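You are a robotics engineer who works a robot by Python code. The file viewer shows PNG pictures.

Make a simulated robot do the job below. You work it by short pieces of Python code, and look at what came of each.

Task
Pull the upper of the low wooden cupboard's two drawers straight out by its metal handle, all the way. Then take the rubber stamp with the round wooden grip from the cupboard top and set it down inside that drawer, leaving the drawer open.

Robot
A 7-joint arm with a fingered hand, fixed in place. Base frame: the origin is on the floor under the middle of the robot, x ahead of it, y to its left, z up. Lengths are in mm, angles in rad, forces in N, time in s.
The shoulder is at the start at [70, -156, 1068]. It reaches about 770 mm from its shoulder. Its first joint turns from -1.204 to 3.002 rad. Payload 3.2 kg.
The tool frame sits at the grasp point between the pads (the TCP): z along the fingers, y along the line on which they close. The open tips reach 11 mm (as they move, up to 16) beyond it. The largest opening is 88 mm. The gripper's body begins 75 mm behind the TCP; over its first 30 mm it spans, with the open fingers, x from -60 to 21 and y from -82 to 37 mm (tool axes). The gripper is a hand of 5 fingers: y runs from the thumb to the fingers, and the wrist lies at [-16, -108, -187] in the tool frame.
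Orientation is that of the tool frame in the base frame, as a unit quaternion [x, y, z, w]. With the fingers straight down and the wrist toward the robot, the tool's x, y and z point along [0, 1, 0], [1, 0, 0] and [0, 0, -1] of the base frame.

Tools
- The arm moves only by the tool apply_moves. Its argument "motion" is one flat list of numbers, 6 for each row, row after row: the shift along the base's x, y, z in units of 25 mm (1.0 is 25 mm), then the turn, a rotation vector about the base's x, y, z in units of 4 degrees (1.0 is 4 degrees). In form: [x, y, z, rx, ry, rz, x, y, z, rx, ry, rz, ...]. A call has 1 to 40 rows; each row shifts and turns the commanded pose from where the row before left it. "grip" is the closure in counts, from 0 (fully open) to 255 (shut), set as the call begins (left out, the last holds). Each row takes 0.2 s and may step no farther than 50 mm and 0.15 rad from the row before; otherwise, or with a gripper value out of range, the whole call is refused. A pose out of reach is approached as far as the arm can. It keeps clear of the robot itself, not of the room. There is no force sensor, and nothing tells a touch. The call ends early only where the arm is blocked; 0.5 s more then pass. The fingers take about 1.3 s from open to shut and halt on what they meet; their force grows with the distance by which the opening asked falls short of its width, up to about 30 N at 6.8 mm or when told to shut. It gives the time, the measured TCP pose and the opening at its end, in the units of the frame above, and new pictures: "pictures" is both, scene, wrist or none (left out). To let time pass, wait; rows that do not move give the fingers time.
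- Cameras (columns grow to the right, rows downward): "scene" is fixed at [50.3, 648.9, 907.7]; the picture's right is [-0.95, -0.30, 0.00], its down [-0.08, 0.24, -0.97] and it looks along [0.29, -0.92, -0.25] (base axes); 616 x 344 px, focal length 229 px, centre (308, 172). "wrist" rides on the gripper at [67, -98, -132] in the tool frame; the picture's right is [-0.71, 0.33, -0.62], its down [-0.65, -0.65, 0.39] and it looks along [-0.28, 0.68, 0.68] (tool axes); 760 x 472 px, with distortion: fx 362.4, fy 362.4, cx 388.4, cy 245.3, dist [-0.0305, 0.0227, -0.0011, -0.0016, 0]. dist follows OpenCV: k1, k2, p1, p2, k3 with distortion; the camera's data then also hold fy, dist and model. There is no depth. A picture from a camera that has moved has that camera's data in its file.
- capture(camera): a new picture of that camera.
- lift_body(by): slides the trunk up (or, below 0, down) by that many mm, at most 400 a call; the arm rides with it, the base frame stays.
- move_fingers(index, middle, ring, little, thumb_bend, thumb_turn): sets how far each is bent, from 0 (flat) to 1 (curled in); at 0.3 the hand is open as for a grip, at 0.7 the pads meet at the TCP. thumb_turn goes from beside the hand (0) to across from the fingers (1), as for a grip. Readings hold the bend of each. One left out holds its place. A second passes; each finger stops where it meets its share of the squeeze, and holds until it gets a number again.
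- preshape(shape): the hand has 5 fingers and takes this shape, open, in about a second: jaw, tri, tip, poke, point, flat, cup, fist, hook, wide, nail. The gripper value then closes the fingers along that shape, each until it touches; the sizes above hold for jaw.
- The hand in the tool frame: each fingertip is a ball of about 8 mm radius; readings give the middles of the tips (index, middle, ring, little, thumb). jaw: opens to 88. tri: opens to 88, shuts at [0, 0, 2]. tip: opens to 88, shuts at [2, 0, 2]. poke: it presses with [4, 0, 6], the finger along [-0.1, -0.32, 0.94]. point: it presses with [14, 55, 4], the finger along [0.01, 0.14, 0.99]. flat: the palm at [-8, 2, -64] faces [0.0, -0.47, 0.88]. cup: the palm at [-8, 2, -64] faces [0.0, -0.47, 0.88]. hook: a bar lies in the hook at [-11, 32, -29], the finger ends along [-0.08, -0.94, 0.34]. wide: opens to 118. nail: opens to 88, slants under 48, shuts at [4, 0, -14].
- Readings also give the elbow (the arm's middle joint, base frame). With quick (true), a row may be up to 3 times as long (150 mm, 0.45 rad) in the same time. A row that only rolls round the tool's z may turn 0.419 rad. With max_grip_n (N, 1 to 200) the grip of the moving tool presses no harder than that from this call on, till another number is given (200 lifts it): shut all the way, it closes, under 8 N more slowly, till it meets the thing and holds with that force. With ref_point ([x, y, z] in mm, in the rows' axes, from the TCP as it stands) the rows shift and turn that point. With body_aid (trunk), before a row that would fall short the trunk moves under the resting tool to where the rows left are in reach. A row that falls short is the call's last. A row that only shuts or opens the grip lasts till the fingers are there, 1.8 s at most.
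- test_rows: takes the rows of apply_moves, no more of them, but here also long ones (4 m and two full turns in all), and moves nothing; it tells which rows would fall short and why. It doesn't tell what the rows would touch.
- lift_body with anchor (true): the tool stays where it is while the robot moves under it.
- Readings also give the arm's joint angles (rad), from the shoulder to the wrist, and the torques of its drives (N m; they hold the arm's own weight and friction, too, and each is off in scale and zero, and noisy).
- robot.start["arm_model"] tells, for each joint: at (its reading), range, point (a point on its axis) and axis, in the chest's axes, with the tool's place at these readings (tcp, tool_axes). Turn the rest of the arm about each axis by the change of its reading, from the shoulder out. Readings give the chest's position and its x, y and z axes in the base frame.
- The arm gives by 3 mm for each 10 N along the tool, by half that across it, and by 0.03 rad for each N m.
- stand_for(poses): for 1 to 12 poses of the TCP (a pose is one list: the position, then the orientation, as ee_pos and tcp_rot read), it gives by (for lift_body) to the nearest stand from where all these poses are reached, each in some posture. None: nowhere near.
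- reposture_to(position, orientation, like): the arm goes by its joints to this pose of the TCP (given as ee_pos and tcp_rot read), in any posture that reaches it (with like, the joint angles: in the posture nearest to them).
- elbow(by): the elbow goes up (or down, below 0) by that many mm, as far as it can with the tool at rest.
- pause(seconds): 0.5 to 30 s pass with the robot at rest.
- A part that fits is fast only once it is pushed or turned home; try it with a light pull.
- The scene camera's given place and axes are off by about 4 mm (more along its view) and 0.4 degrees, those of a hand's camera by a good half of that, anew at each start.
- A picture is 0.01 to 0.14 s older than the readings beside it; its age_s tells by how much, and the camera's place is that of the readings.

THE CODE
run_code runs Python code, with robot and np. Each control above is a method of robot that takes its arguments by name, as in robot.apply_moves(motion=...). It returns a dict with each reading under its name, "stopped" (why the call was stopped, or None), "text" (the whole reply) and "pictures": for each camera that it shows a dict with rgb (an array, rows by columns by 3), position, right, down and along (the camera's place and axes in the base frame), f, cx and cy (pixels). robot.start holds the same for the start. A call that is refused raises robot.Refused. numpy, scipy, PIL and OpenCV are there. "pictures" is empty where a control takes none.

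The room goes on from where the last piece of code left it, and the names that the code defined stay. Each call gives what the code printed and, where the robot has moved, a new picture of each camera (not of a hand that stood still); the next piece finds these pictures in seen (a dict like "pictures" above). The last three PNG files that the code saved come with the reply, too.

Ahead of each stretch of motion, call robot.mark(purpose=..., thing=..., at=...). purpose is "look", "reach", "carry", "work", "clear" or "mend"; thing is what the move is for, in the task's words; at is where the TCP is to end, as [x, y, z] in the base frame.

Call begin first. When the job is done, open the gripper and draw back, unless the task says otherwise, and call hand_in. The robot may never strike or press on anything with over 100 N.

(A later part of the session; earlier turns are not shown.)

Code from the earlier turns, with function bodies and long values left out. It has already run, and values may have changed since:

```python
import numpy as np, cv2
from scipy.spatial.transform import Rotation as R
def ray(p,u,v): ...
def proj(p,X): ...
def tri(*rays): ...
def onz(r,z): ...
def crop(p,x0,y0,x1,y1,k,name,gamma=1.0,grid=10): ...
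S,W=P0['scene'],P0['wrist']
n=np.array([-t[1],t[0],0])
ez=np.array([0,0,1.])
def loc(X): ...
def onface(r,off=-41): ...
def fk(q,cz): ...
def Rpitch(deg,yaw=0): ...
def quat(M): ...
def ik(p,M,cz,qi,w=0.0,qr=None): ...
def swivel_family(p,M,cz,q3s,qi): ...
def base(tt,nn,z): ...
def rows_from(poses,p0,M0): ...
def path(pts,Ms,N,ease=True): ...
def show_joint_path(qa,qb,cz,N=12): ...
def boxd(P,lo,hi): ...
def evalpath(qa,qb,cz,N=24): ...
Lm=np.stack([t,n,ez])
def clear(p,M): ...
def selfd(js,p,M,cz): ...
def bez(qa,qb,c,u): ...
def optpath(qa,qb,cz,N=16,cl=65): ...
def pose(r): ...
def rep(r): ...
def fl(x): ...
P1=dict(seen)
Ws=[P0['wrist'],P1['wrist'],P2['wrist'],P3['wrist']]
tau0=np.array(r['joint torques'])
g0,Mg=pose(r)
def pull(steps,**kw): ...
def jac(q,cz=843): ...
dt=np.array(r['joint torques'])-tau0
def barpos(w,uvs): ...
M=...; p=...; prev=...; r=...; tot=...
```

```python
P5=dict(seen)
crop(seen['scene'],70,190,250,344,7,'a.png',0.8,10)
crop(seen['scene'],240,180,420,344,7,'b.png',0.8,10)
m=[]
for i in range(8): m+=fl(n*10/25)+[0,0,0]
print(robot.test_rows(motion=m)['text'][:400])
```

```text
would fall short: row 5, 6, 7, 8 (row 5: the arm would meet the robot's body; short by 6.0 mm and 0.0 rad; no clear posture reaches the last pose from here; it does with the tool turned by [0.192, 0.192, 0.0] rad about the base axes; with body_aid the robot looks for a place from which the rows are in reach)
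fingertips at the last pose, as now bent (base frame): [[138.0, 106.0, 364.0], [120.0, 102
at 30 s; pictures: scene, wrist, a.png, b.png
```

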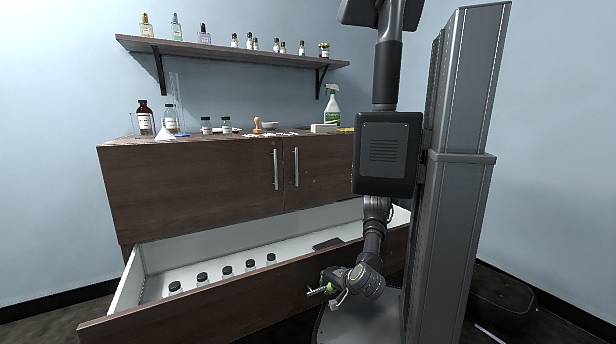

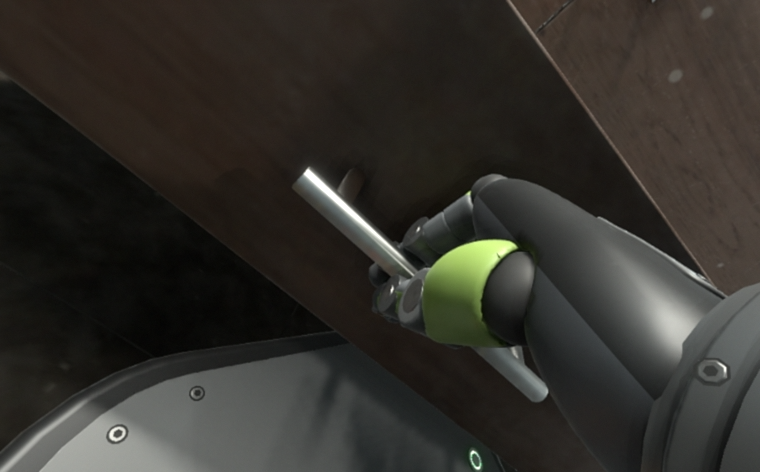

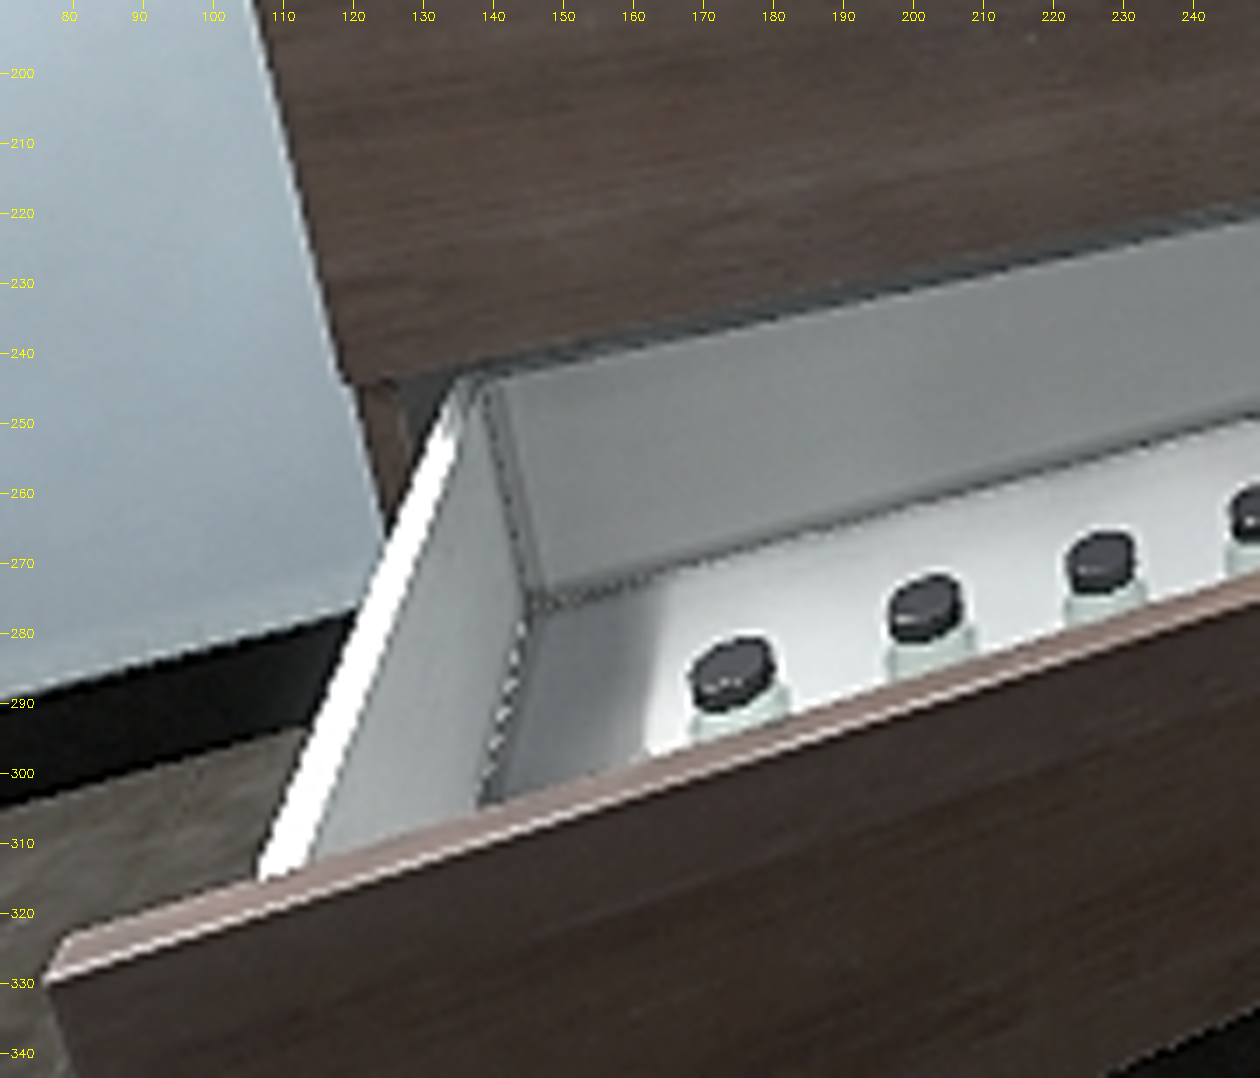

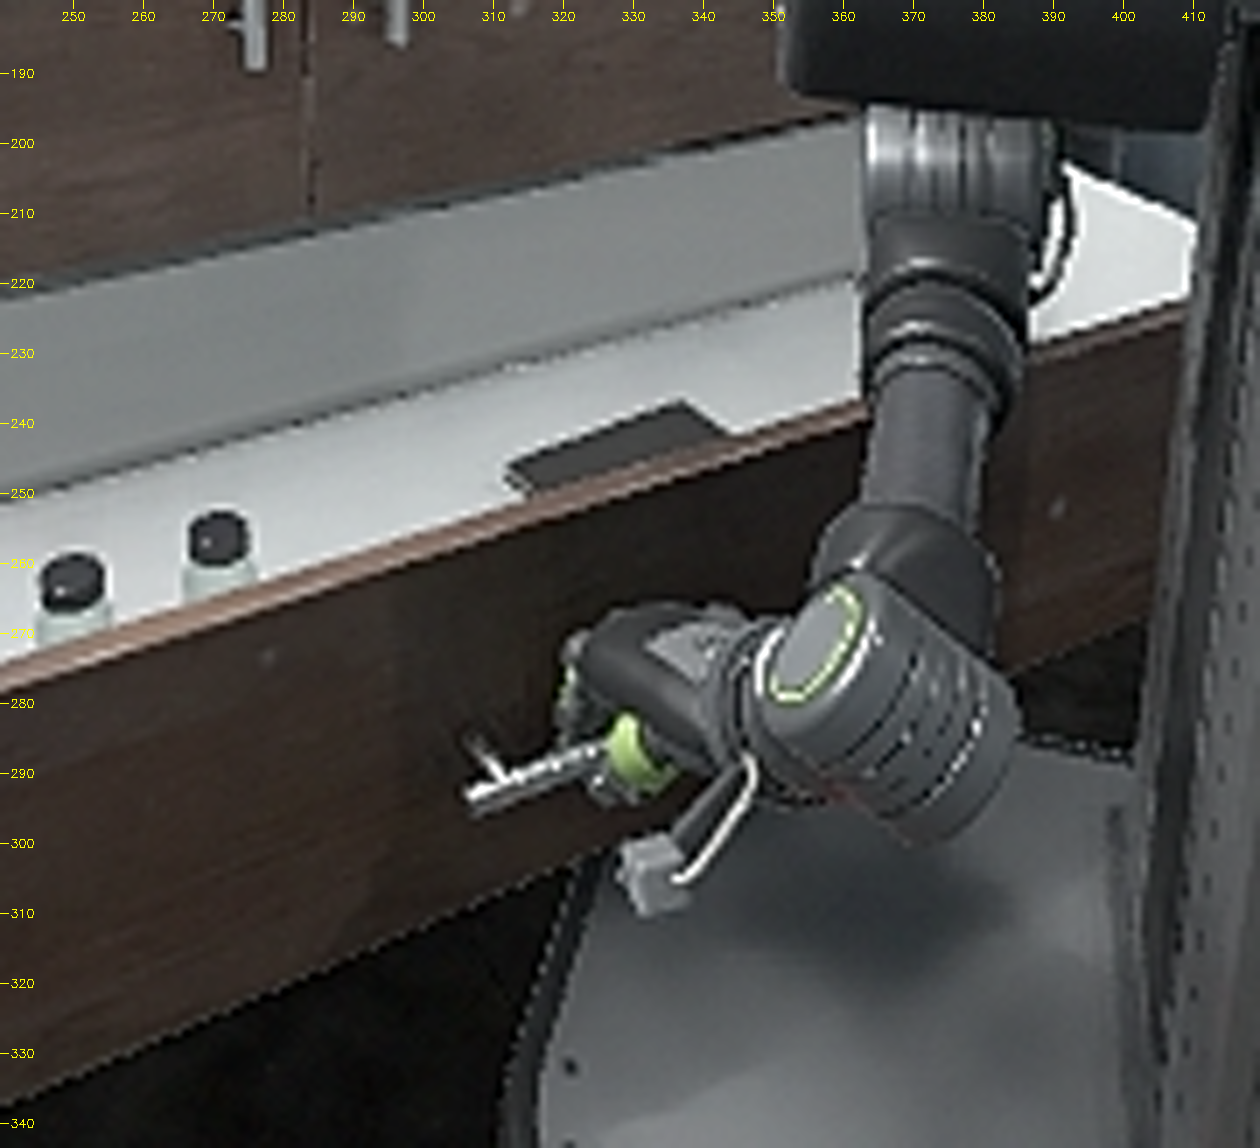

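```python
prev=(pose(r)[0]-g0)@n
while tot<398:
    r=pull([7,6]);tot+=13
    p,M=pose(r);cur=(p-g0)@n
    F=Lm@np.linalg.lstsq(jac(np.array(r['joint angles'])),np.array(r['joint torques'])-tau0,rcond=None)[0]
    print(tot,'%.1f lag %.1f step %.1f'%(cur,tot-cur,cur-prev),'z %.1f'%p[2],r['bend'],'F',F,r['stopped'],'q6',r['joint angles'][5],loc(r['elbow']).round())
    if cur-prev<10 or tot-cur>12 or r['stopped'] or r['bend'][1]<0.6: break
    prev=cur
rep(r)
```

```text
373 358.0 lag 15.0 step 6.5 z 358.0 [0.59, 0.64, 0.63, 0.55, 0.81, 1.0] F [ 2.71 48.39 11.33] None q6 1.997 [-212.  315.  597.]
t 31.2 stopped None tcp [173.8  57.4 358. ] loc [ 13.54 358.17 358.  ] w 5.0
  q [-0.115, 0.026, 1.642, 1.414, -0.803, 1.997, -0.913] tau [-7.59, -16.78, -7.65, 10.51, 1.22, -2.52, -0.05] elb [-212.  315.  597.] cz 844.0
  bend [0.59, 0.64, 0.63, 0.55, 0.81, 1.0] tips [[8.1, 20.8, 2.8], [-7.2, 10.7, 4.4], [-26.3, 14.9, 0.7], [-43.6, 26.4, -12.2], [2.0, 6.8, -3.2]]
at 31 s; pictures: scene, wrist
```

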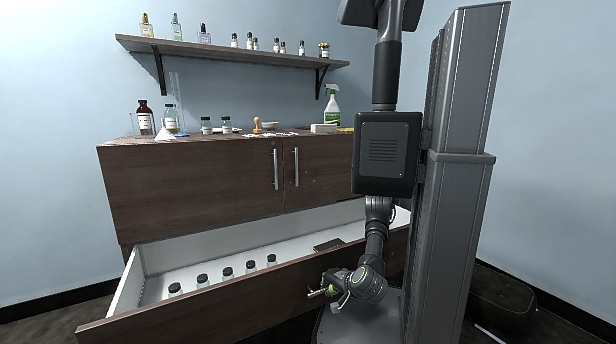

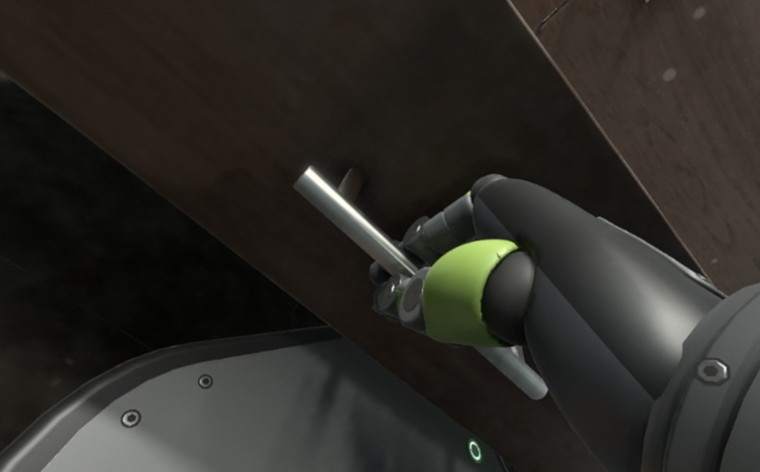

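```python
print(barpos(seen['wrist'],[(301,176.5),(542,393)]))
S6=seen['scene']['rgb'].astype(float)
r=pull([5]);tot+=5
p,M=pose(r);cur=(p-g0)@n
F=Lm@np.linalg.lstsq(jac(np.array(r['joint angles'])),np.array(r['joint torques'])-tau0,rcond=None)[0]
print(tot,cur,tot-cur,F);rep(r)
x=robot.capture(camera='scene')['pictures']['scene']
def shift(a,b,x0,y0,x1,y1):
    a=a[y0:y1,x0:x1].mean(2).astype(np.float32);b=b[y0:y1,x0:x1].mean(2).astype(np.float32)
    w=np.eye(2,3,dtype=np.float32);cv2.findTransformECC(a,b,w,cv2.MOTION_TRANSLATION);return w[:,2]
print('now vs last',shift(S6,x['rgb'].astype(float),72,270,220,340),'last vs before',shift(P5['scene']['rgb'].astype(float),S6,72,270,220,340))
```

```text
[array([ 82.2, 353.6, 380. ]), array([-87.9, 352.7, 380. ])]
378 359.33572101895567 18.664278981044333 [ 4.67 60.33 10.35]
t 31.8 stopped None tcp [171.9  57.4 358.7] loc [ 12.19 359.51 358.7 ] w 5.8
  q [-0.141, 0.017, 1.665, 1.405, -0.836, 1.984, -0.925] tau [-10.96, -20.81, -10.89, 11.24, 2.42, -3.7, -0.13] elb [-215.  320.  596.] cz 843.7
  bend [0.57, 0.62, 0.62, 0.55, 0.81, 1.0] tips [[7.8, 22.8, 3.1], [-7.5, 13.3, 5.1], [-26.4, 15.7, 1.1], [-43.8, 27.4, -11.9], [0.8, 8.4, -2.9]]
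now vs last [-0.  0.] last vs before [-0.37  1.5 ]
at 32 s; pictures: scene, wrist
```

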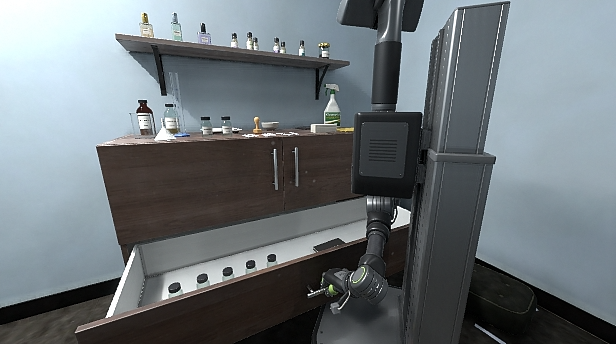

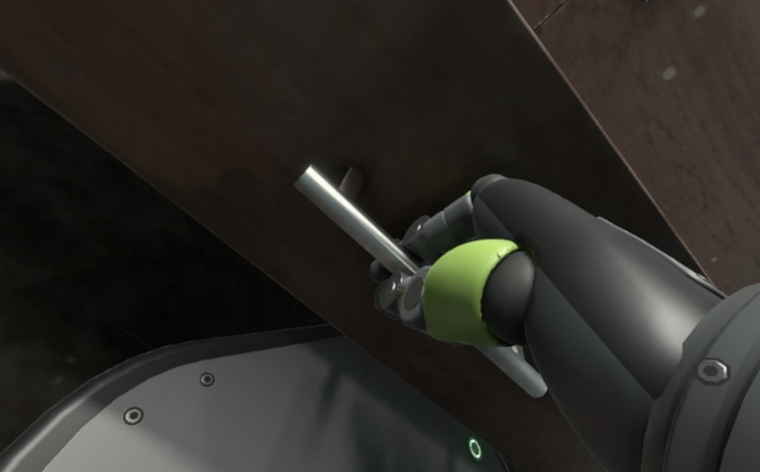

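```python
SV=353.0
p,M=pose(r)
robot.mark(purpose='clear',thing="upper drawer's metal handle",at=fl(base(13,362,410)))
r=pull([-8,-8]);rep(r)
r=robot.apply_moves(motion=fl(n*-1.5/25)+[0,0,0]+[0]*6+[0]*6,grip=160);rep(r)
p,M=pose(r);print([loc(p+M@np.array(f)).round(1) for f in r['fingertips']])
```

```text
t 32.5 stopped None tcp [173.   57.3 359.9] loc [ 12.9  358.66 359.9 ] w 4.6
  q [-0.18, 0.037, 1.714, 1.44, -0.887, 1.948, -0.965] tau [0.14, -11.13, -3.09, 8.65, -1.57, 0.42, 0.17] elb [-225.  324.  599.] cz 842.5
  bend [0.59, 0.65, 0.64, 0.55, 0.81, 1.0] tips [[7.9, 19.9, 2.9], [-8.0, 10.9, 4.6], [-26.5, 13.4, 1.0], [-43.8, 27.4, -11.9], [0.7, 6.1, -3.2]]
t 34.3 stopped None tcp [173.6  60.  362.1] loc [ 15.22 360.16 362.1 ] w 40.3
  q [-0.204, 0.023, 1.733, 1.438, -0.929, 1.943, -0.983] tau [-0.13, -5.18, -0.88, 5.75, -0.65, 0.55, 0.01] elb [-231.  330.  597.] cz 842.2
  bend [0.55, 0.55, 0.55, 0.49, 0.54, 1.0] tips [[7.3, 26.8, 3.1], [-10.8, 24.1, 3.6], [-26.8, 25.2, -0.4], [-44.2, 31.8, -14.3], [-0.1, -25.8, 1.9]]
[array([ 22.5, 333.5, 366. ]), array([  4.4, 335.9, 364.8]), array([-11.6, 335.9, 369. ]), array([-29. , 333.1, 384.1]), array([ 15.1, 384.6, 353.6])]
at 34 s; pictures: scene, wrist
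```

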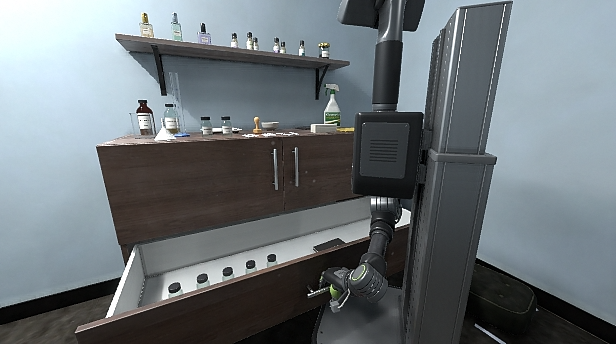

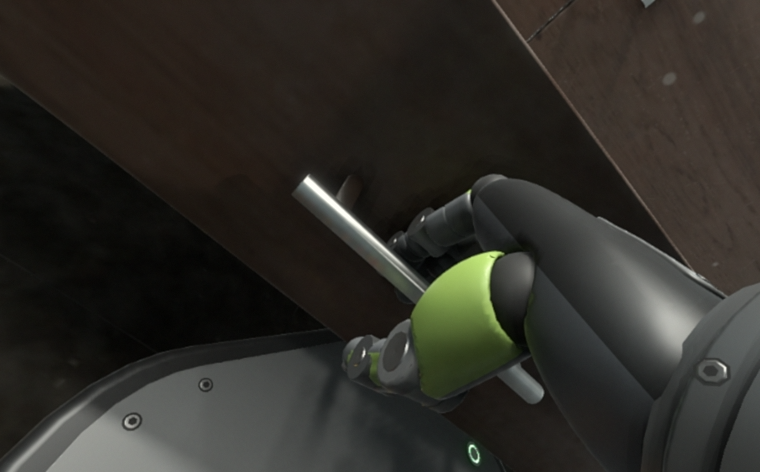

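```python
P6=dict(seen)
crop(P1['wrist'],480,80,580,170,10,'a.png',0.9)
# drawer floor: same inner corner at two pulls
o1,d1=ray(S,151.5,251.5);o2,d2=ray(S,146,276)
X,e=tri((o1+n*(347-167.5),d1),(o2,d2));print('floor corner',loc(X),e)
for z in (285,295,305):
    print(z,'corner',loc(onz((o2,d2),z)),'phone',[loc(onz(ray(S,*uv),z+8)).round() for uv in [(311.5,246.5),(337,237)]],'vial',loc(onz(ray(S,271,255),z+75)).round())
o,d=ray(S,345/3,102/3);X=o+d*((base(0,-320,0)-o)@n)/(d@n);print('shelf',loc(X))
qn=np.array(r['joint angles']);pc,Mc=pose(r)
K=base(52,-242,875)
for cz in (1068,1143):
  for pit,yaw in ((85,0),(85,25),(90,25)):
    fam=swivel_family(K,Rpitch(pit,yaw),cz,np.arange(0.0,2.5,0.4),np.array([1.8,0,0,1.0,0.5,1.0,0.1]))
    print(cz,pit,yaw)
    for q in fam: print('    ',q,'elb',loc(fk(q,cz)[2][3]).round())
```

```text
floor corner [553.3  -81.92 306.31] [1.3, 1.3]
285 corner [ 559.36 -114.85  285.  ] phone [array([-114.,   11.,  293.]), array([-270.,   -6.,  293.])] vial [108.  84. 360.]
295 corner [555.86 -99.11 295.  ] phone [array([-106.,   25.,  303.]), array([-260.,    8.,  303.])] vial [112.  98. 370.]
305 corner [552.37 -83.37 305.  ] phone [array([-99.,  39., 313.]), array([-250.,   23.,  313.])] vial [117. 112. 380.]
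shelf [ 549.38 -320.   1195.68]
1068 85 0
     [ 2.3   0.32  0.    1.34  1.93  0.56 -1.71] elb [-128.   87. 1205.]
     [ 2.23  0.65  0.4   1.34  1.48  0.83 -1.65] elb [-183.   54. 1173.]
     [ 2.04  0.85  0.8   1.34  1.21  1.03 -1.71] elb [-212.   37. 1132.]
     [ 1.79  0.95  1.2   1.34  1.02  1.17 -1.79] elb [-225.   31. 1094.]
     [ 1.51  0.98  1.6   1.34  0.85  1.28 -1.87] elb [-229.   30. 1060.]
     [ 1.24  0.94  2.    1.34  0.68  1.37 -1.97] elb [-226.   33. 1026.]
     [ 0.99  0.83  2.4   1.34  0.47  1.46 -2.11] elb [-214.   43.  987.]
1068 85 25
     [ 2.37  0.5   0.    1.39  2.09  0.29 -2.36] elb [-172.   73. 1205.]
     [ 2.29  0.83  0.4   1.4   1.55  0.56 -2.19] elb [-227.   49. 1164.]
     [ 2.08  1.02  0.8   1.4   1.32  0.75 -2.24] elb [-252.   39. 1123.]
     [ 1.8   1.1   1.2   1.4   1.17  0.87 -2.29] elb [-262.   35. 1090.]
     [ 1.51  1.12  1.6   1.39  1.06  0.97 -2.35] elb [-265.   35. 1061.]
     [ 1.22  1.09  2.    1.39  0.94  1.06 -2.43] elb [-263.   37. 1032.]
     [ 0.95  1.    2.4   1.39  0.79  1.17 -2.52] elb [-254.   43.  998.]
1068 90 25
     [ 2.33  0.47  0.    1.29  2.44  0.4  -2.68] elb [-162.   72. 1200.]
     [ 2.25  0.77  0.4   1.29  1.81  0.61 -2.4 ] elb [-212.   49. 1166.]
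     [ 2.06  0.95  0.8   1.29  1.51  0.79 -2.38] elb [-237.   37. 1127.]
     [ 1.81  1.04  1.2   1.29  1.32  0.93 -2.41] elb [-248.   33. 1094.]
     [ 1.53  1.06  1.6   1.29  1.16  1.04 -2.45] elb [-250.   32. 1064.]
     [ 1.26  1.03  2.    1.29  1.01  1.14 -2.51] elb [-247.   34. 1034.]
     [ 1.02  0.93  2.4   1.29  0.83  1.25 -2.61] elb [-236.   40. 1000.]
1143 85 0
     [ 2.1   0.31  0.    1.28  1.77  0.47 -1.49] elb [-108.   72. 1240.]
     [ 2.03  0.61  0.4   1.28  1.36  0.73 -1.49] elb [-163.   44. 1214.]
     [ 1.86  0.81  0.8   1.28  1.11  0.92 -1.58] elb [-197.   32. 1177.]
     [ 1.62  0.91  1.2   1.28  0.92  1.05 -1.68] elb [-214.   29. 1141.]
     [ 1.35  0.94  1.6   1.28  0.76  1.15 -1.78] elb [-222.   32. 1108.]
     [ 1.09  0.9   2.    1.28  0.59  1.23 -1.89] elb [-223.   39. 1073.]
     [ 0.86  0.79  2.4   1.28  0.39  1.31 -2.04] elb [-214.   53. 1036.]
1143 85 25
     [ 2.16  0.47  0.    1.34  1.74  0.16 -1.95] elb [-148.   58. 1243.]
     [ 2.08  0.79  0.4   1.34  1.36  0.42 -1.97] elb [-206.   38. 1211.]
     [ 1.88  0.97  0.8   1.34  1.18  0.6  -2.08] elb [-236.   32. 1173.]
     [ 1.62  1.06  1.2   1.34  1.06  0.72 -2.18] elb [-251.   32. 1141.]
     [ 1.34  1.08  1.6   1.34  0.95  0.82 -2.26] elb [-258.   36. 1112.]
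     [ 1.06  1.05  2.    1.34  0.84  0.91 -2.36] elb [-259.   41. 1083.]
     [ 0.8   0.95  2.4   1.34  0.71  1.01 -2.48] elb [-253.   52. 1048.]
1143 90 25
     [ 2.13  0.45  0.    1.24 -0.72 -0.25  0.54] elb [-141.   58. 1238.]
     [ 2.06  0.74  0.4   1.24 -1.43 -0.46  0.87] elb [-193.   39. 1210.]
     [ 1.88  0.92  0.8   1.24 -1.72 -0.64  0.87] elb [-223.   31. 1175.]
     [ 1.64  1.01  1.2   1.24 -1.9  -0.77  0.82] elb [-238.   30. 1144.]
     [ 1.37  1.03  1.6   1.24 -2.05 -0.88  0.75] elb [-244.   33. 1114.]
     [ 1.11  1.    2.    1.24 -2.2  -0.98  0.67] elb [-244.   39. 1084.]
     [ 0.87  0.9   2.4   1.24 -2.37 -1.09  0.57] elb [-237.   49. 1050.]
at 34 s; pictures: a.png
```

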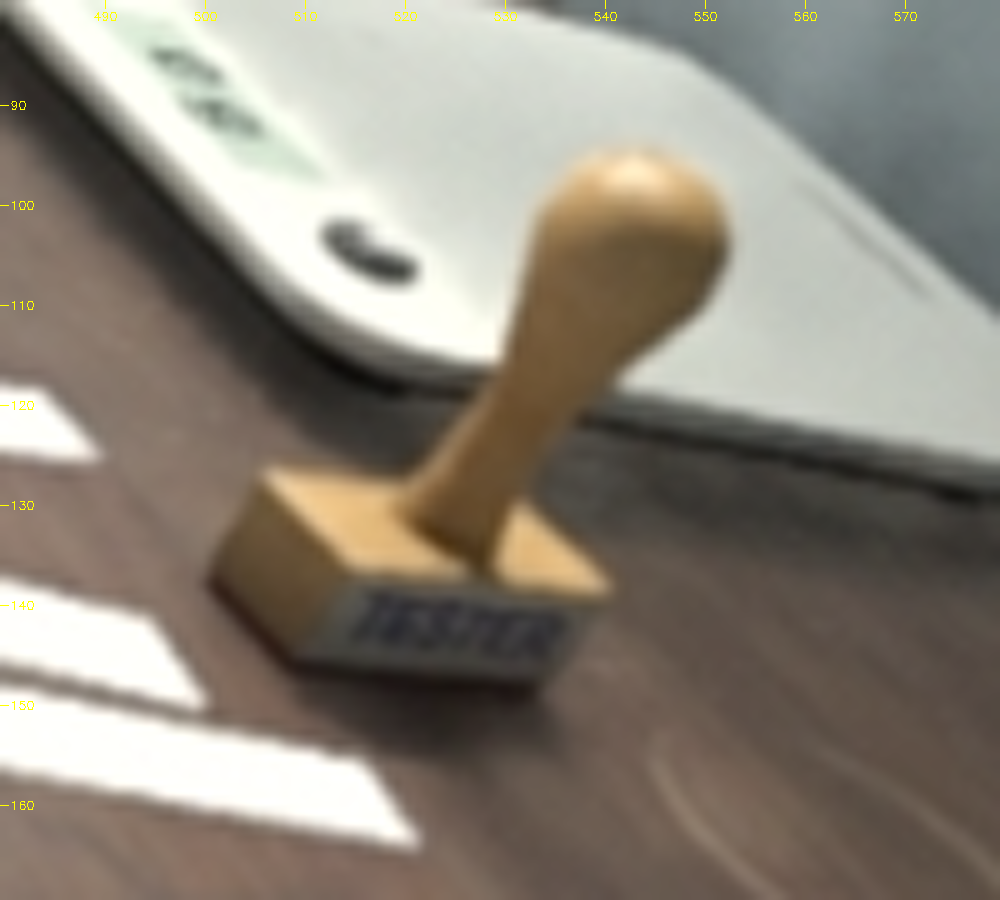

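```python
def follow(ps,q,cz,verbose=True):
    worst=0
    for p,M in ps:
        q,e=ik(p,M,cz,q,2.0);worst=max(worst,e);js=fk(q,cz)[2]
        if verbose: print('  ',loc(p).round(),q,'e%.0f'%e,'cl',round(clear(p,M)),'elb',loc(js[3]).round())
    return q,worst
for up in (225,300):
  for yaw in (0,15):
    for mid in ([(30,230,680),(45,110,830),(50,-30,925)],[(40,200,650),(50,95,790),(52,0,915)]):
        p0=pc+ez*up
        mid2=[base(a,b,c_+(up-225)*(0.6,0.2,0)[i]) for i,(a,b,c_) in enumerate(mid)]
        A=path([p0]+mid2+[base(52,-140,945),base(52,-205,935)],[Mc,Rpitch(80,yaw*.3),Rpitch(85,yaw*.6),Rpitch(85,yaw),Rpitch(85,yaw),Rpitch(85,yaw)],26)
        x=robot.test_rows(motion=rows_from(A,p0,Mc))
        print(up,yaw,mid[0],x['text'].split('\n')[0][:200],'| mine',follow(A,qn,842+up,False),min(clear(*a) for a in A))
```

```text
225 0 (30, 230, 680) would fall short: row 14, 15, 16, 17, 18, 19, 20, 21, 22, 23, 24, 25, 26 (row 14: joint 3, 6 at its end (1 is at the shoulder); short by 30.0 mm and 0.0 rad; another posture of the arm reaches the las | mine (array([ 1.23,  0.97,  2.16,  1.53,  0.67,  1.59, -1.99]), np.float64(98.64714047510523)) 64.9586070077639
225 0 (40, 200, 650) would fall short: row 14, 15, 16, 17, 18, 19, 20 (row 14: joint 3, 6 at its end (1 is at the shoulder); short by 33.0 mm and 0.0 rad; another posture of the arm reaches the last pose; with body_aid th | mine (array([ 1.29,  0.98,  2.09,  1.53,  0.71,  1.57, -1.97]), np.float64(95.01168120258258)) 28.44314428647083
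225 15 (30, 230, 680) would fall short: row 14, 15, 16, 17, 18, 19, 20, 21, 22 (row 14: joint 3, 4, 6 at its end (1 is at the shoulder); short by 30.0 mm and 0.017 rad; another posture of the arm reaches the last pose; wit | mine (array([ 1.11,  1.04,  2.3 ,  1.58,  0.76,  1.44, -2.25]), np.float64(27.910236003196975)) 59.63815360317594
225 15 (40, 200, 650) would fall short: row 14, 15, 16 (row 14: joint 3, 6 at its end (1 is at the shoulder); short by 6.0 mm and 0.0 rad; another posture of the arm reaches the last pose; with body_aid the robot looks for | mine (array([ 0.98,  0.96,  2.5 ,  1.58,  0.66,  1.5 , -2.32]), np.float64(0.18436838377340575)) 22.59885347094734
300 0 (30, 230, 680) would fall short: row 15, 16, 17 (row 15: joint 3, 6 at its end (1 is at the shoulder); short by 32.0 mm and 0.0 rad; another posture of the arm reaches the last pose; with body_aid the robot looks fo | mine (array([ 0.92,  0.9 ,  2.36,  1.53,  0.49,  1.51, -1.98]), np.float64(15.541075803520053)) 73.92193007969162
300 0 (40, 200, 650) would fall short: row 16, 17 (row 16: joint 3, 6 at its end (1 is at the shoulder); short by 31.0 mm and 0.0 rad; another posture of the arm reaches the last pose; with body_aid the robot looks for a  | mine (array([ 0.91,  0.9 ,  2.38,  1.53,  0.48,  1.51, -1.99]), np.float64(6.45255116871361)) 37.166714126286465
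300 15 (30, 230, 680) every row is in reach | mine (array([ 0.79,  0.96,  2.52,  1.59,  0.58,  1.35, -2.25]), np.float64(0.018552670163694863)) 67.44079432812454
300 15 (40, 200, 650) every row is in reach | mine (array([ 0.79,  0.96,  2.52,  1.59,  0.58,  1.35, -2.25]), np.float64(0.013531266831541405)) 29.55297047050061
at 35 s; pictures: scene, wrist
```

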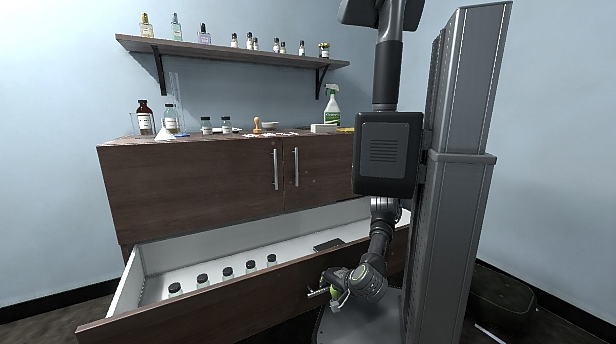

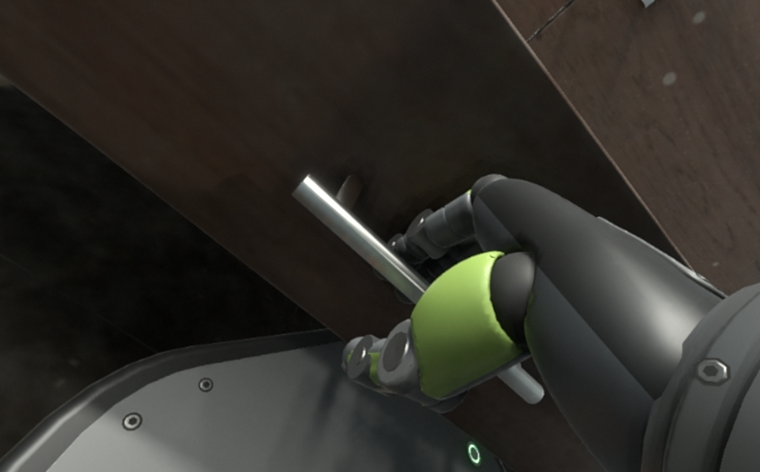

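```python
robot.mark(purpose='clear',thing="upper drawer's metal handle",at=fl(pc+330*ez))
r=robot.lift_body(by=330);rep(r)
```

```text
t 38.9 stopped None tcp [174.5  59.5 691.2] loc [ 15.51 359.17 691.2 ] w 38.2
  q [-0.22, 0.023, 1.747, 1.447, -0.949, 1.937, -0.995] tau [-0.42, -5.01, -1.19, 5.85, -0.73, 0.62, -0.03] elb [-229.  330.  926.] cz 1170.5
  bend [0.57, 0.55, 0.55, 0.55, 0.54, 1.0] tips [[7.5, 24.2, 2.5], [-10.8, 24.1, 3.6], [-26.8, 25.2, -0.4], [-44.1, 25.7, -11.7], [-0.1, -25.8, 1.9]]
at 39 s; pictures: scene, wrist
```

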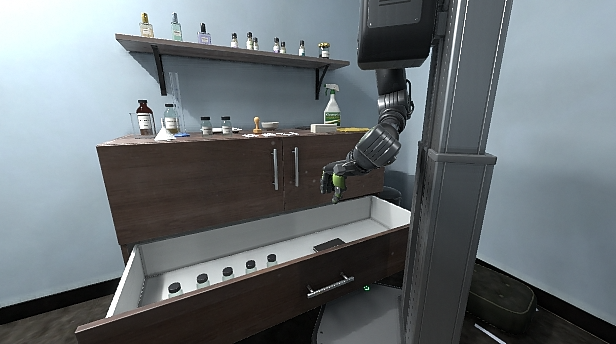

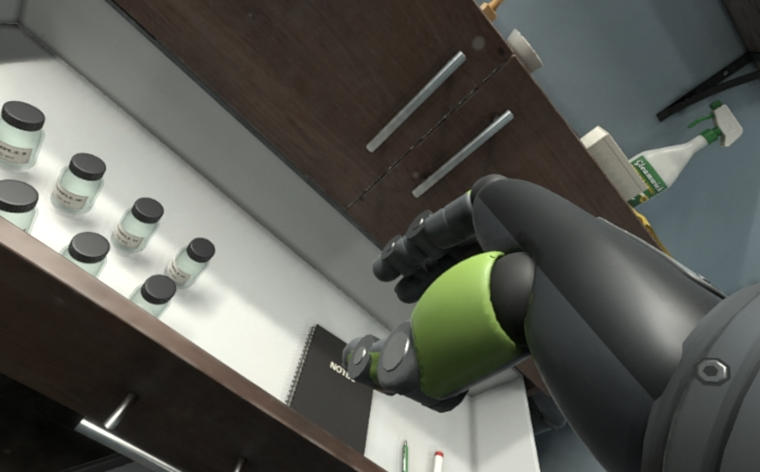

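```python
P7=dict(seen);w=P7['wrist'];sc=P7['scene']
print('drawer shift',shift(S6,sc['rgb'].astype(float),72,270,220,340))
crop(w,0,0,120,90,8,'a.png',0.7);crop(w,150,200,500,472,3,'b.png',1.0,20);crop(sc,240,185,420,305,7,'c.png',1.0,10)
pc,Mc=pose(r);qn=np.array(r['joint angles'])
for yaw in (15,20,25):
    A=path([pc,base(32,225,745),base(46,105,845),base(52,-30,925),base(52,-130,945),base(52,-190,938)],[Mc,Rpitch(80,yaw*.4),Rpitch(85,yaw*.8),Rpitch(85,yaw),Rpitch(85,yaw),Rpitch(85,yaw)],22)
    x=robot.test_rows(motion=rows_from(A,pc,Mc));print(yaw,x['text'].split('\n')[0][:200])
    if yaw==20: follow(A,qn,1170)
```

```text
drawer shift [0.01 0.01]
15 every row is in reach
20 every row is in reach
   [ 17. 345. 695.] [-0.2   0.07  1.76  1.52 -0.94  1.93 -1.03] e0 cl 275 elb [-236.  318.  925.]
   [ 19. 328. 701.] [-0.19  0.13  1.78  1.6  -0.92  1.91 -1.08] e0 cl 256 elb [-242.  304.  924.]
   [ 22. 308. 708.] [-0.17  0.19  1.8   1.69 -0.89  1.9  -1.14] e0 cl 235 elb [-250.  289.  924.]
   [ 25. 285. 716.] [-0.14  0.26  1.83  1.79 -0.86  1.87 -1.2 ] e0 cl 210 elb [-258.  271.  925.]
   [ 28. 260. 726.] [-0.12  0.34  1.87  1.89 -0.81  1.85 -1.26] e0 cl 184 elb [-266.  253.  928.]
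   [ 31. 234. 740.] [-0.09  0.42  1.92  1.99 -0.75  1.82 -1.33] e0 cl 156 elb [-273.  234.  933.]
   [ 34. 207. 757.] [-0.07  0.49  1.98  2.1  -0.67  1.8  -1.41] e0 cl 128 elb [-280.  215.  939.]
   [ 38. 181. 778.] [-0.04  0.56  2.06  2.19 -0.58  1.78 -1.49] e0 cl 100 elb [-286.  197.  946.]
   [ 41. 154. 802.] [-0.01  0.63  2.15  2.28 -0.46  1.77 -1.58] e0 cl 76 elb [-290.  180.  955.]
   [ 44. 127. 826.] [ 0.02  0.69  2.26  2.35 -0.32  1.76 -1.67] e0 cl 65 elb [-294.  164.  965.]
   [ 47.  98. 850.] [ 0.05  0.74  2.38  2.39 -0.17  1.74 -1.75] e0 cl 69 elb [-296.  149.  975.]
   [ 49.  69. 873.] [ 0.09  0.78  2.5   2.39 -0.05  1.73 -1.82] e0 cl 61 elb [-297.  136.  985.]
   [ 50.  38. 892.] [ 0.2   0.89  2.54  2.37  0.13  1.69 -1.82] e0 cl 72 elb [-299.  110. 1009.]
   [ 51.   6. 909.] [ 0.32  1.    2.54  2.33  0.3   1.62 -1.82] e0 cl 89 elb [-303.   88. 1038.]
   [ 52. -25. 923.] [ 0.41  1.08  2.54  2.26  0.42  1.55 -1.86] e0 cl 103 elb [-306.   77. 1059.]
   [ 52. -56. 934.] [ 0.48  1.11  2.54  2.17  0.5   1.49 -1.92] e0 cl 104 elb [-306.   71. 1071.]
   [ 52. -85. 941.] [ 0.54  1.12  2.54  2.08  0.55  1.44 -1.98] e0 cl 110 elb [-304.   67. 1077.]
   [  52. -112.  944.] [ 0.58  1.11  2.54  1.99  0.58  1.39 -2.05] e0 cl 113 elb [-299.   64. 1078.]
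   [  52. -137.  945.] [ 0.61  1.08  2.54  1.89  0.6   1.35 -2.12] e0 cl 114 elb [-293.   62. 1077.]
   [  52. -158.  943.] [ 0.64  1.06  2.53  1.8   0.6   1.31 -2.17] e0 cl 112 elb [-286.   60. 1076.]
   [  52. -176.  940.] [ 0.67  1.03  2.53  1.72  0.61  1.28 -2.22] e0 cl 109 elb [-280.   59. 1074.]
   [  52. -190.  938.] [ 0.69  1.01  2.52  1.65  0.61  1.25 -2.27] e0 cl 107 elb [-273.   58. 1073.]
25 every row is in reach
at 39 s; pictures: scene, wrist, a.png, b.png, c.png
```

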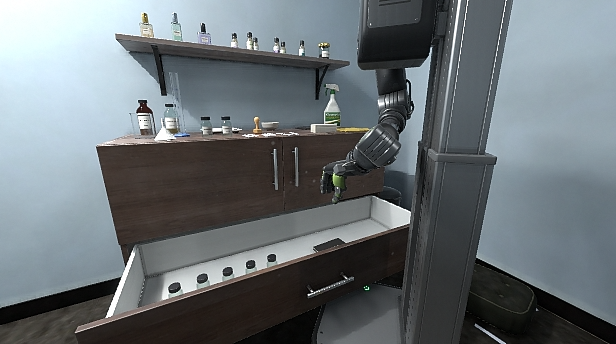

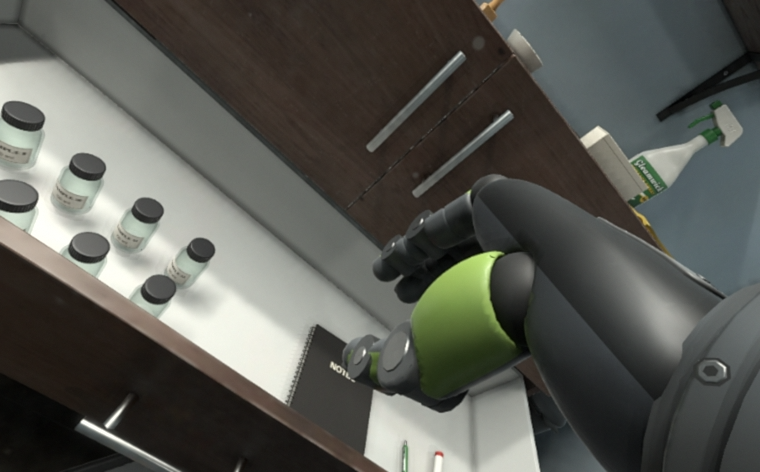

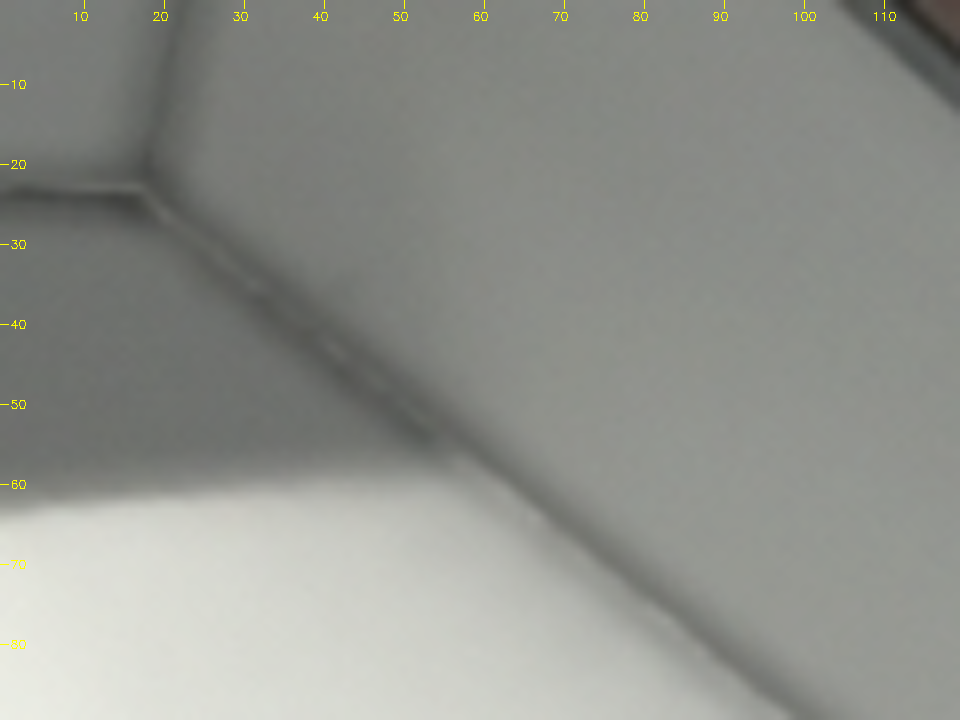

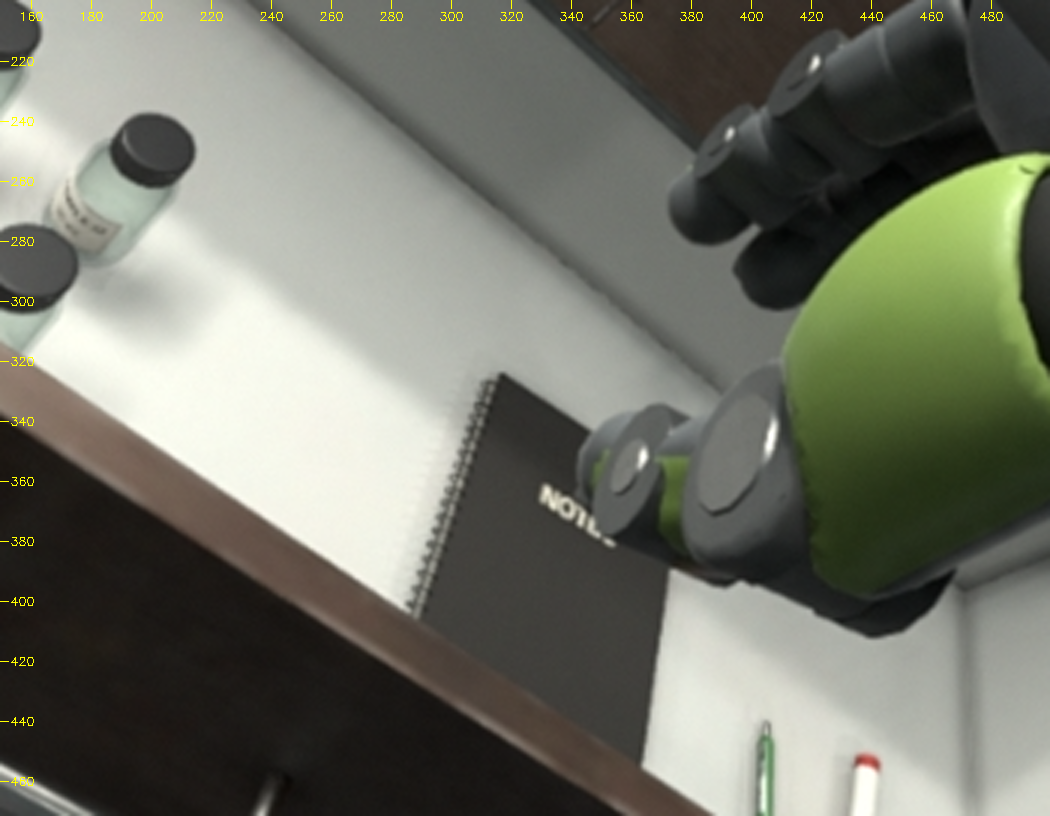

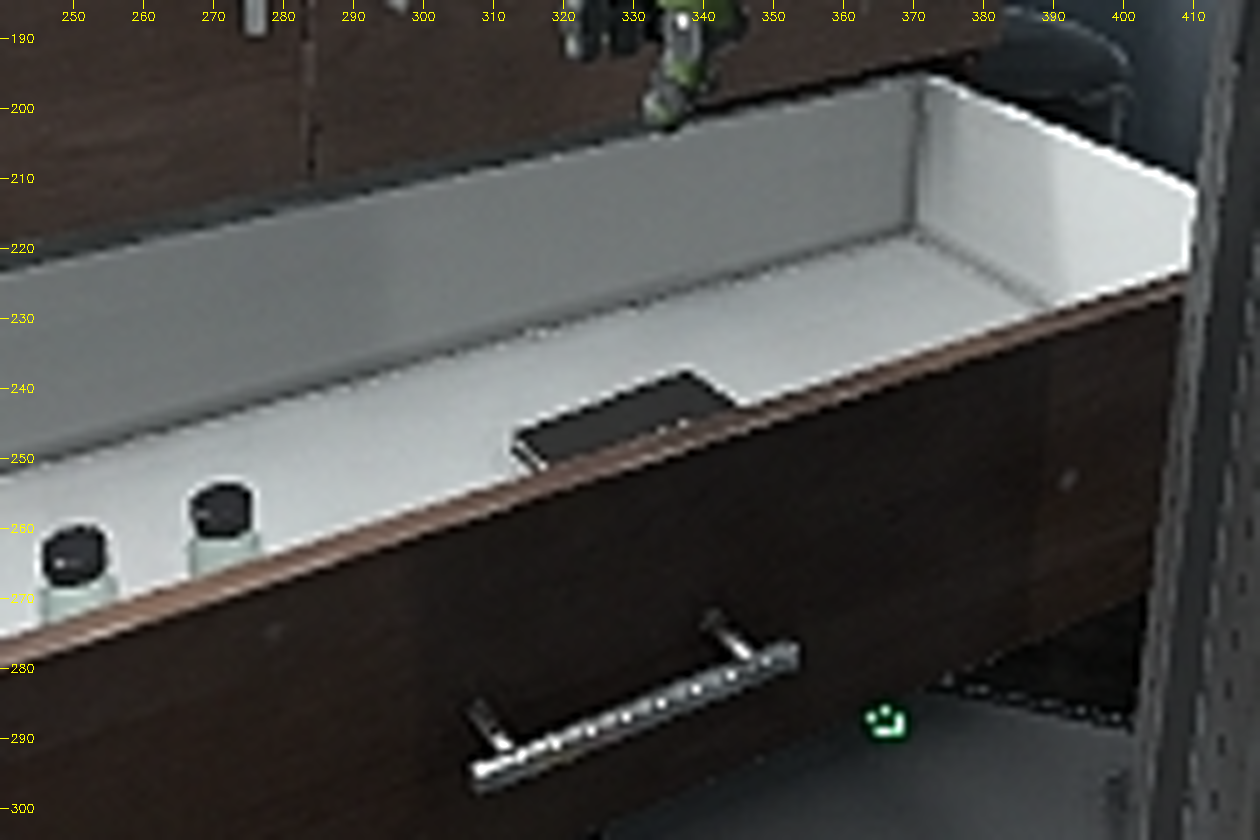

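```python
for k,a,b in [('cornerL',(145.7,277),(17.5,23)),('cornerR',(369.7,217.7),(470.5,396)),('note',(312.7,246.7),(316.5,324)),('vial',(271,256.2),(202,248.5))]:
    X,e=tri(ray(sc,*a),ray(w,*b));print(k,loc(X),e)
print('2nd row vial',loc(onz(ray(w,160,288),380)),'note edge',loc(onz(ray(w,286,402),315)))
YAW=22;MS=Rpitch(85,YAW)
robot.mark(purpose='reach',thing='rubber stamp',at=fl(base(52,-242,874)))
r=robot.preshape(shape='tri');rep(r)
pc,Mc=pose(r)
A=path([pc,base(32,225,745),base(46,105,845),base(52,-30,925),base(48,-130,945),base(48,-200,935)],[Mc,Rpitch(80,YAW*.4),Rpitch(85,YAW*.8),MS,MS,MS],22)
r=robot.apply_moves(motion=rows_from(A,pc,Mc),grip=60);rep(r)
```

```text
cornerL [552.01 -73.12 310.04] [2.1, 2.1]
cornerR [-563.02  -91.67  299.59] [0.5, 0.5]
note [-104.13   39.91  311.1 ] [0.3, 0.3]
vial [119.97 124.44 382.74] [0.6, 0.6]
2nd row vial [119.19 207.78 380.  ] note edge [-109.54  197.85  315.  ]
t 39.8 stopped None tcp [175.   59.6 691.2] loc [ 15.94 358.89 691.2 ] w 83.8
  q [-0.218, 0.023, 1.747, 1.445, -0.949, 1.937, -0.995] tau [0.09, -5.89, -0.89, 5.63, -0.65, 0.54, 0.0] elb [-231.  328.  926.] cz 1170.5
  bend [0.33, 0.3, 0.93, 0.94, 0.33, 0.98] tips [[10.6, 45.9, 0.1], [-9.9, 51.3, 5.0], [-29.0, -4.7, -43.9], [-41.7, -8.2, -48.7], [0.1, -50.8, 1.4]]
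t 45.6 stopped None tcp [ 590.4 -313.2  937.7] loc [  48.97 -198.29  937.7 ] w 66.8
  q [0.972, 1.141, 2.136, 1.621, 0.757, 1.114, -2.196] tau [11.14, 4.87, 7.11, 2.22, -0.53, -0.42, 0.04] elb [-283.   47. 1115.] cz 1173.1
  bend [0.4, 0.39, 0.95, 0.96, 0.39, 0.98] tips [[8.4, 40.6, 2.0], [-10.2, 41.8, 3.3], [-28.7, -3.9, -47.5], [-42.8, -6.8, -53.0], [0.3, -41.8, 1.9]]
at 46 s; pictures: scene, wrist
```

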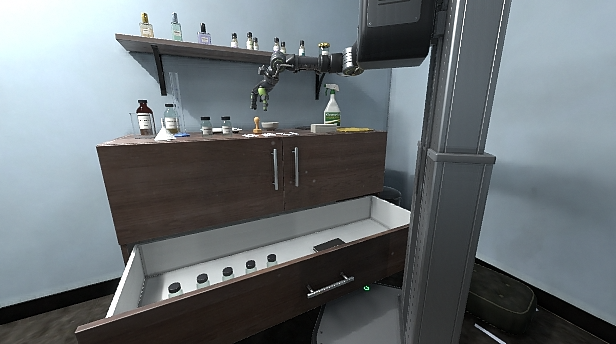

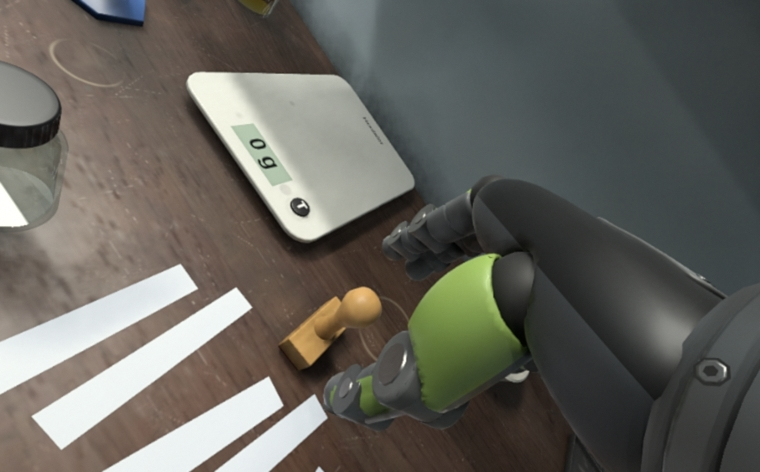

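```python
P8=dict(seen);w8=P8['wrist']
crop(w8,265,270,405,385,8,'a.png',0.9)
X,e=tri(ray(Ws[0],411,108.7),ray(Ws[1],542.6,104),ray(w8,361.5,306.5));print('knob',loc(X),e)
X2,e=tri(ray(S,256.2,119.2),ray(Ws[0],411,108.7),ray(Ws[1],542.6,104),ray(w8,361.5,306.5));print('knob+scene',loc(X2),e)
print('dia',40/362.4*((X-w8['position'])@w8['along']))
for k,a,b,c_ in [('topA',(372.7,119.5),(506,126.3),(287,339.5)),('topB',(378,134.5),(514.5,137),(309,362)),('botA',(366,129),(500,137.5),(278.5,346)),('botB',(372,142),(508.5,146.5),(300,370))]:
    X3,e=tri(ray(Ws[0],*a),ray(Ws[1],*b),ray(w8,*c_));print(k,loc(X3),e)
print('cam',loc(w8['position']))
```

```text
knob [  50.33 -237.49  883.03] [0.3, 0.2, 0.1]
knob+scene [  51.93 -239.52  881.34] [1.7, 0.3, 1.2, 1.8]
dia 26.478322882579718
topA [  58.48 -207.72  838.06] [0.5, 0.9, 1.4]
topB [  37.23 -212.95  835.28] [0.1, 0.4, 0.4]
botA [  57.55 -209.61  819.71] [0.9, 0.6, 0.7]
botB [  35.1  -212.16  820.78] [0.6, 0.6, 0.0]
cam [  70.3   -71.39 1060.6 ]
at 46 s; pictures: a.png
```

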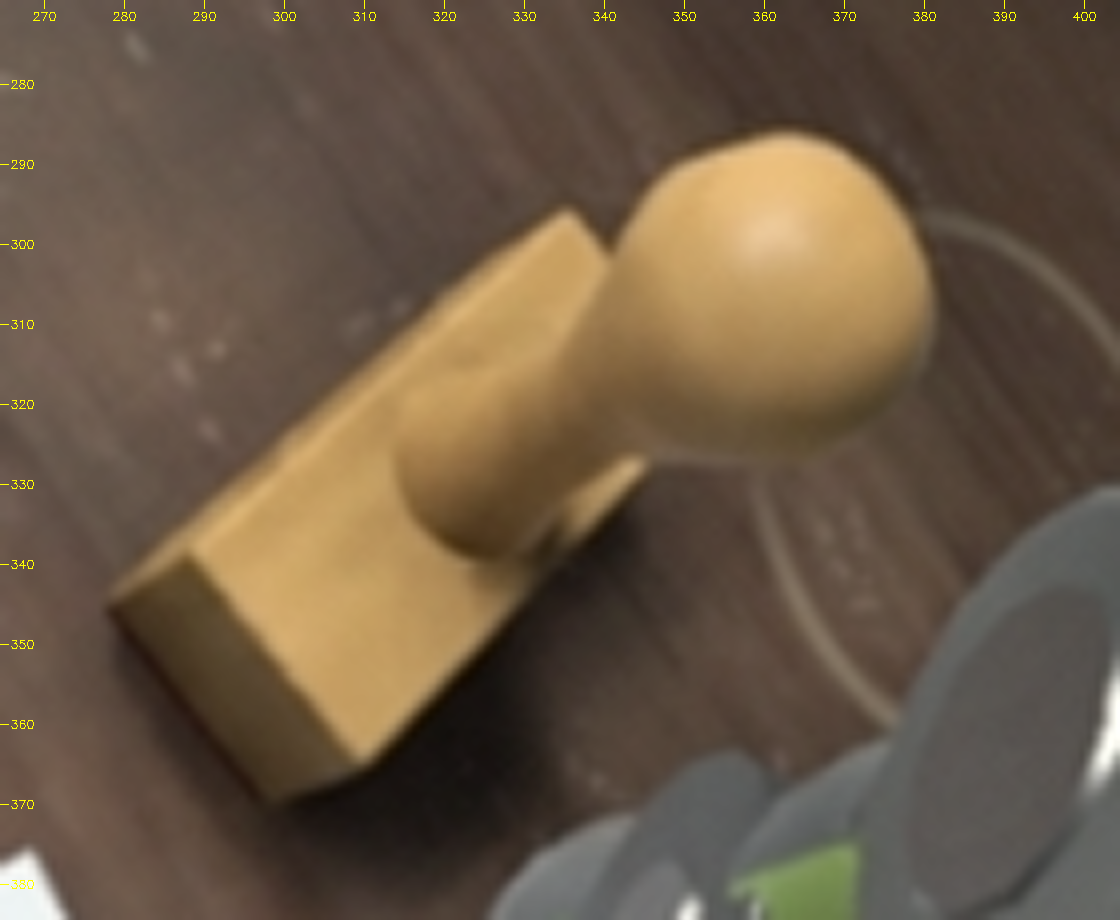

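```python
KN=base(50.8,-238.3,882.3);G=KN-4*ez-MS@np.array([-0.5,0,0])
pc,Mc=pose(r)
robot.mark(purpose='reach',thing='rubber stamp',at=fl(G))
A=path([pc,G+n*12+ez*45,G+n*1+ez*22,G],[Mc,MS,MS,MS],7)
r=robot.apply_moves(motion=rows_from(A,pc,Mc),grip=85);rep(r)
p,M=pose(r);print('knob in tool',M.T@(KN-p))
```

```text
t 47.4 stopped None tcp [ 620.6 -341.9  877.8] loc [  50.24 -239.93  877.8 ] w 57.6
  q [0.929, 1.005, 2.114, 1.328, 0.719, 0.929, -2.283] tau [11.47, 4.76, 6.7, 2.75, -0.43, -0.59, 0.05] elb [-253.   47. 1094.] cz 1173.6
  bend [0.44, 0.43, 0.95, 0.96, 0.43, 0.99] tips [[9.1, 35.8, 2.1], [-10.3, 37.8, 2.9], [-28.2, -4.3, -47.5], [-42.0, -7.5, -52.3], [1.2, -37.5, 2.7]]
knob in tool [ 1.11 -0.9  -4.6 ]
at 47 s; pictures: scene, wrist
```

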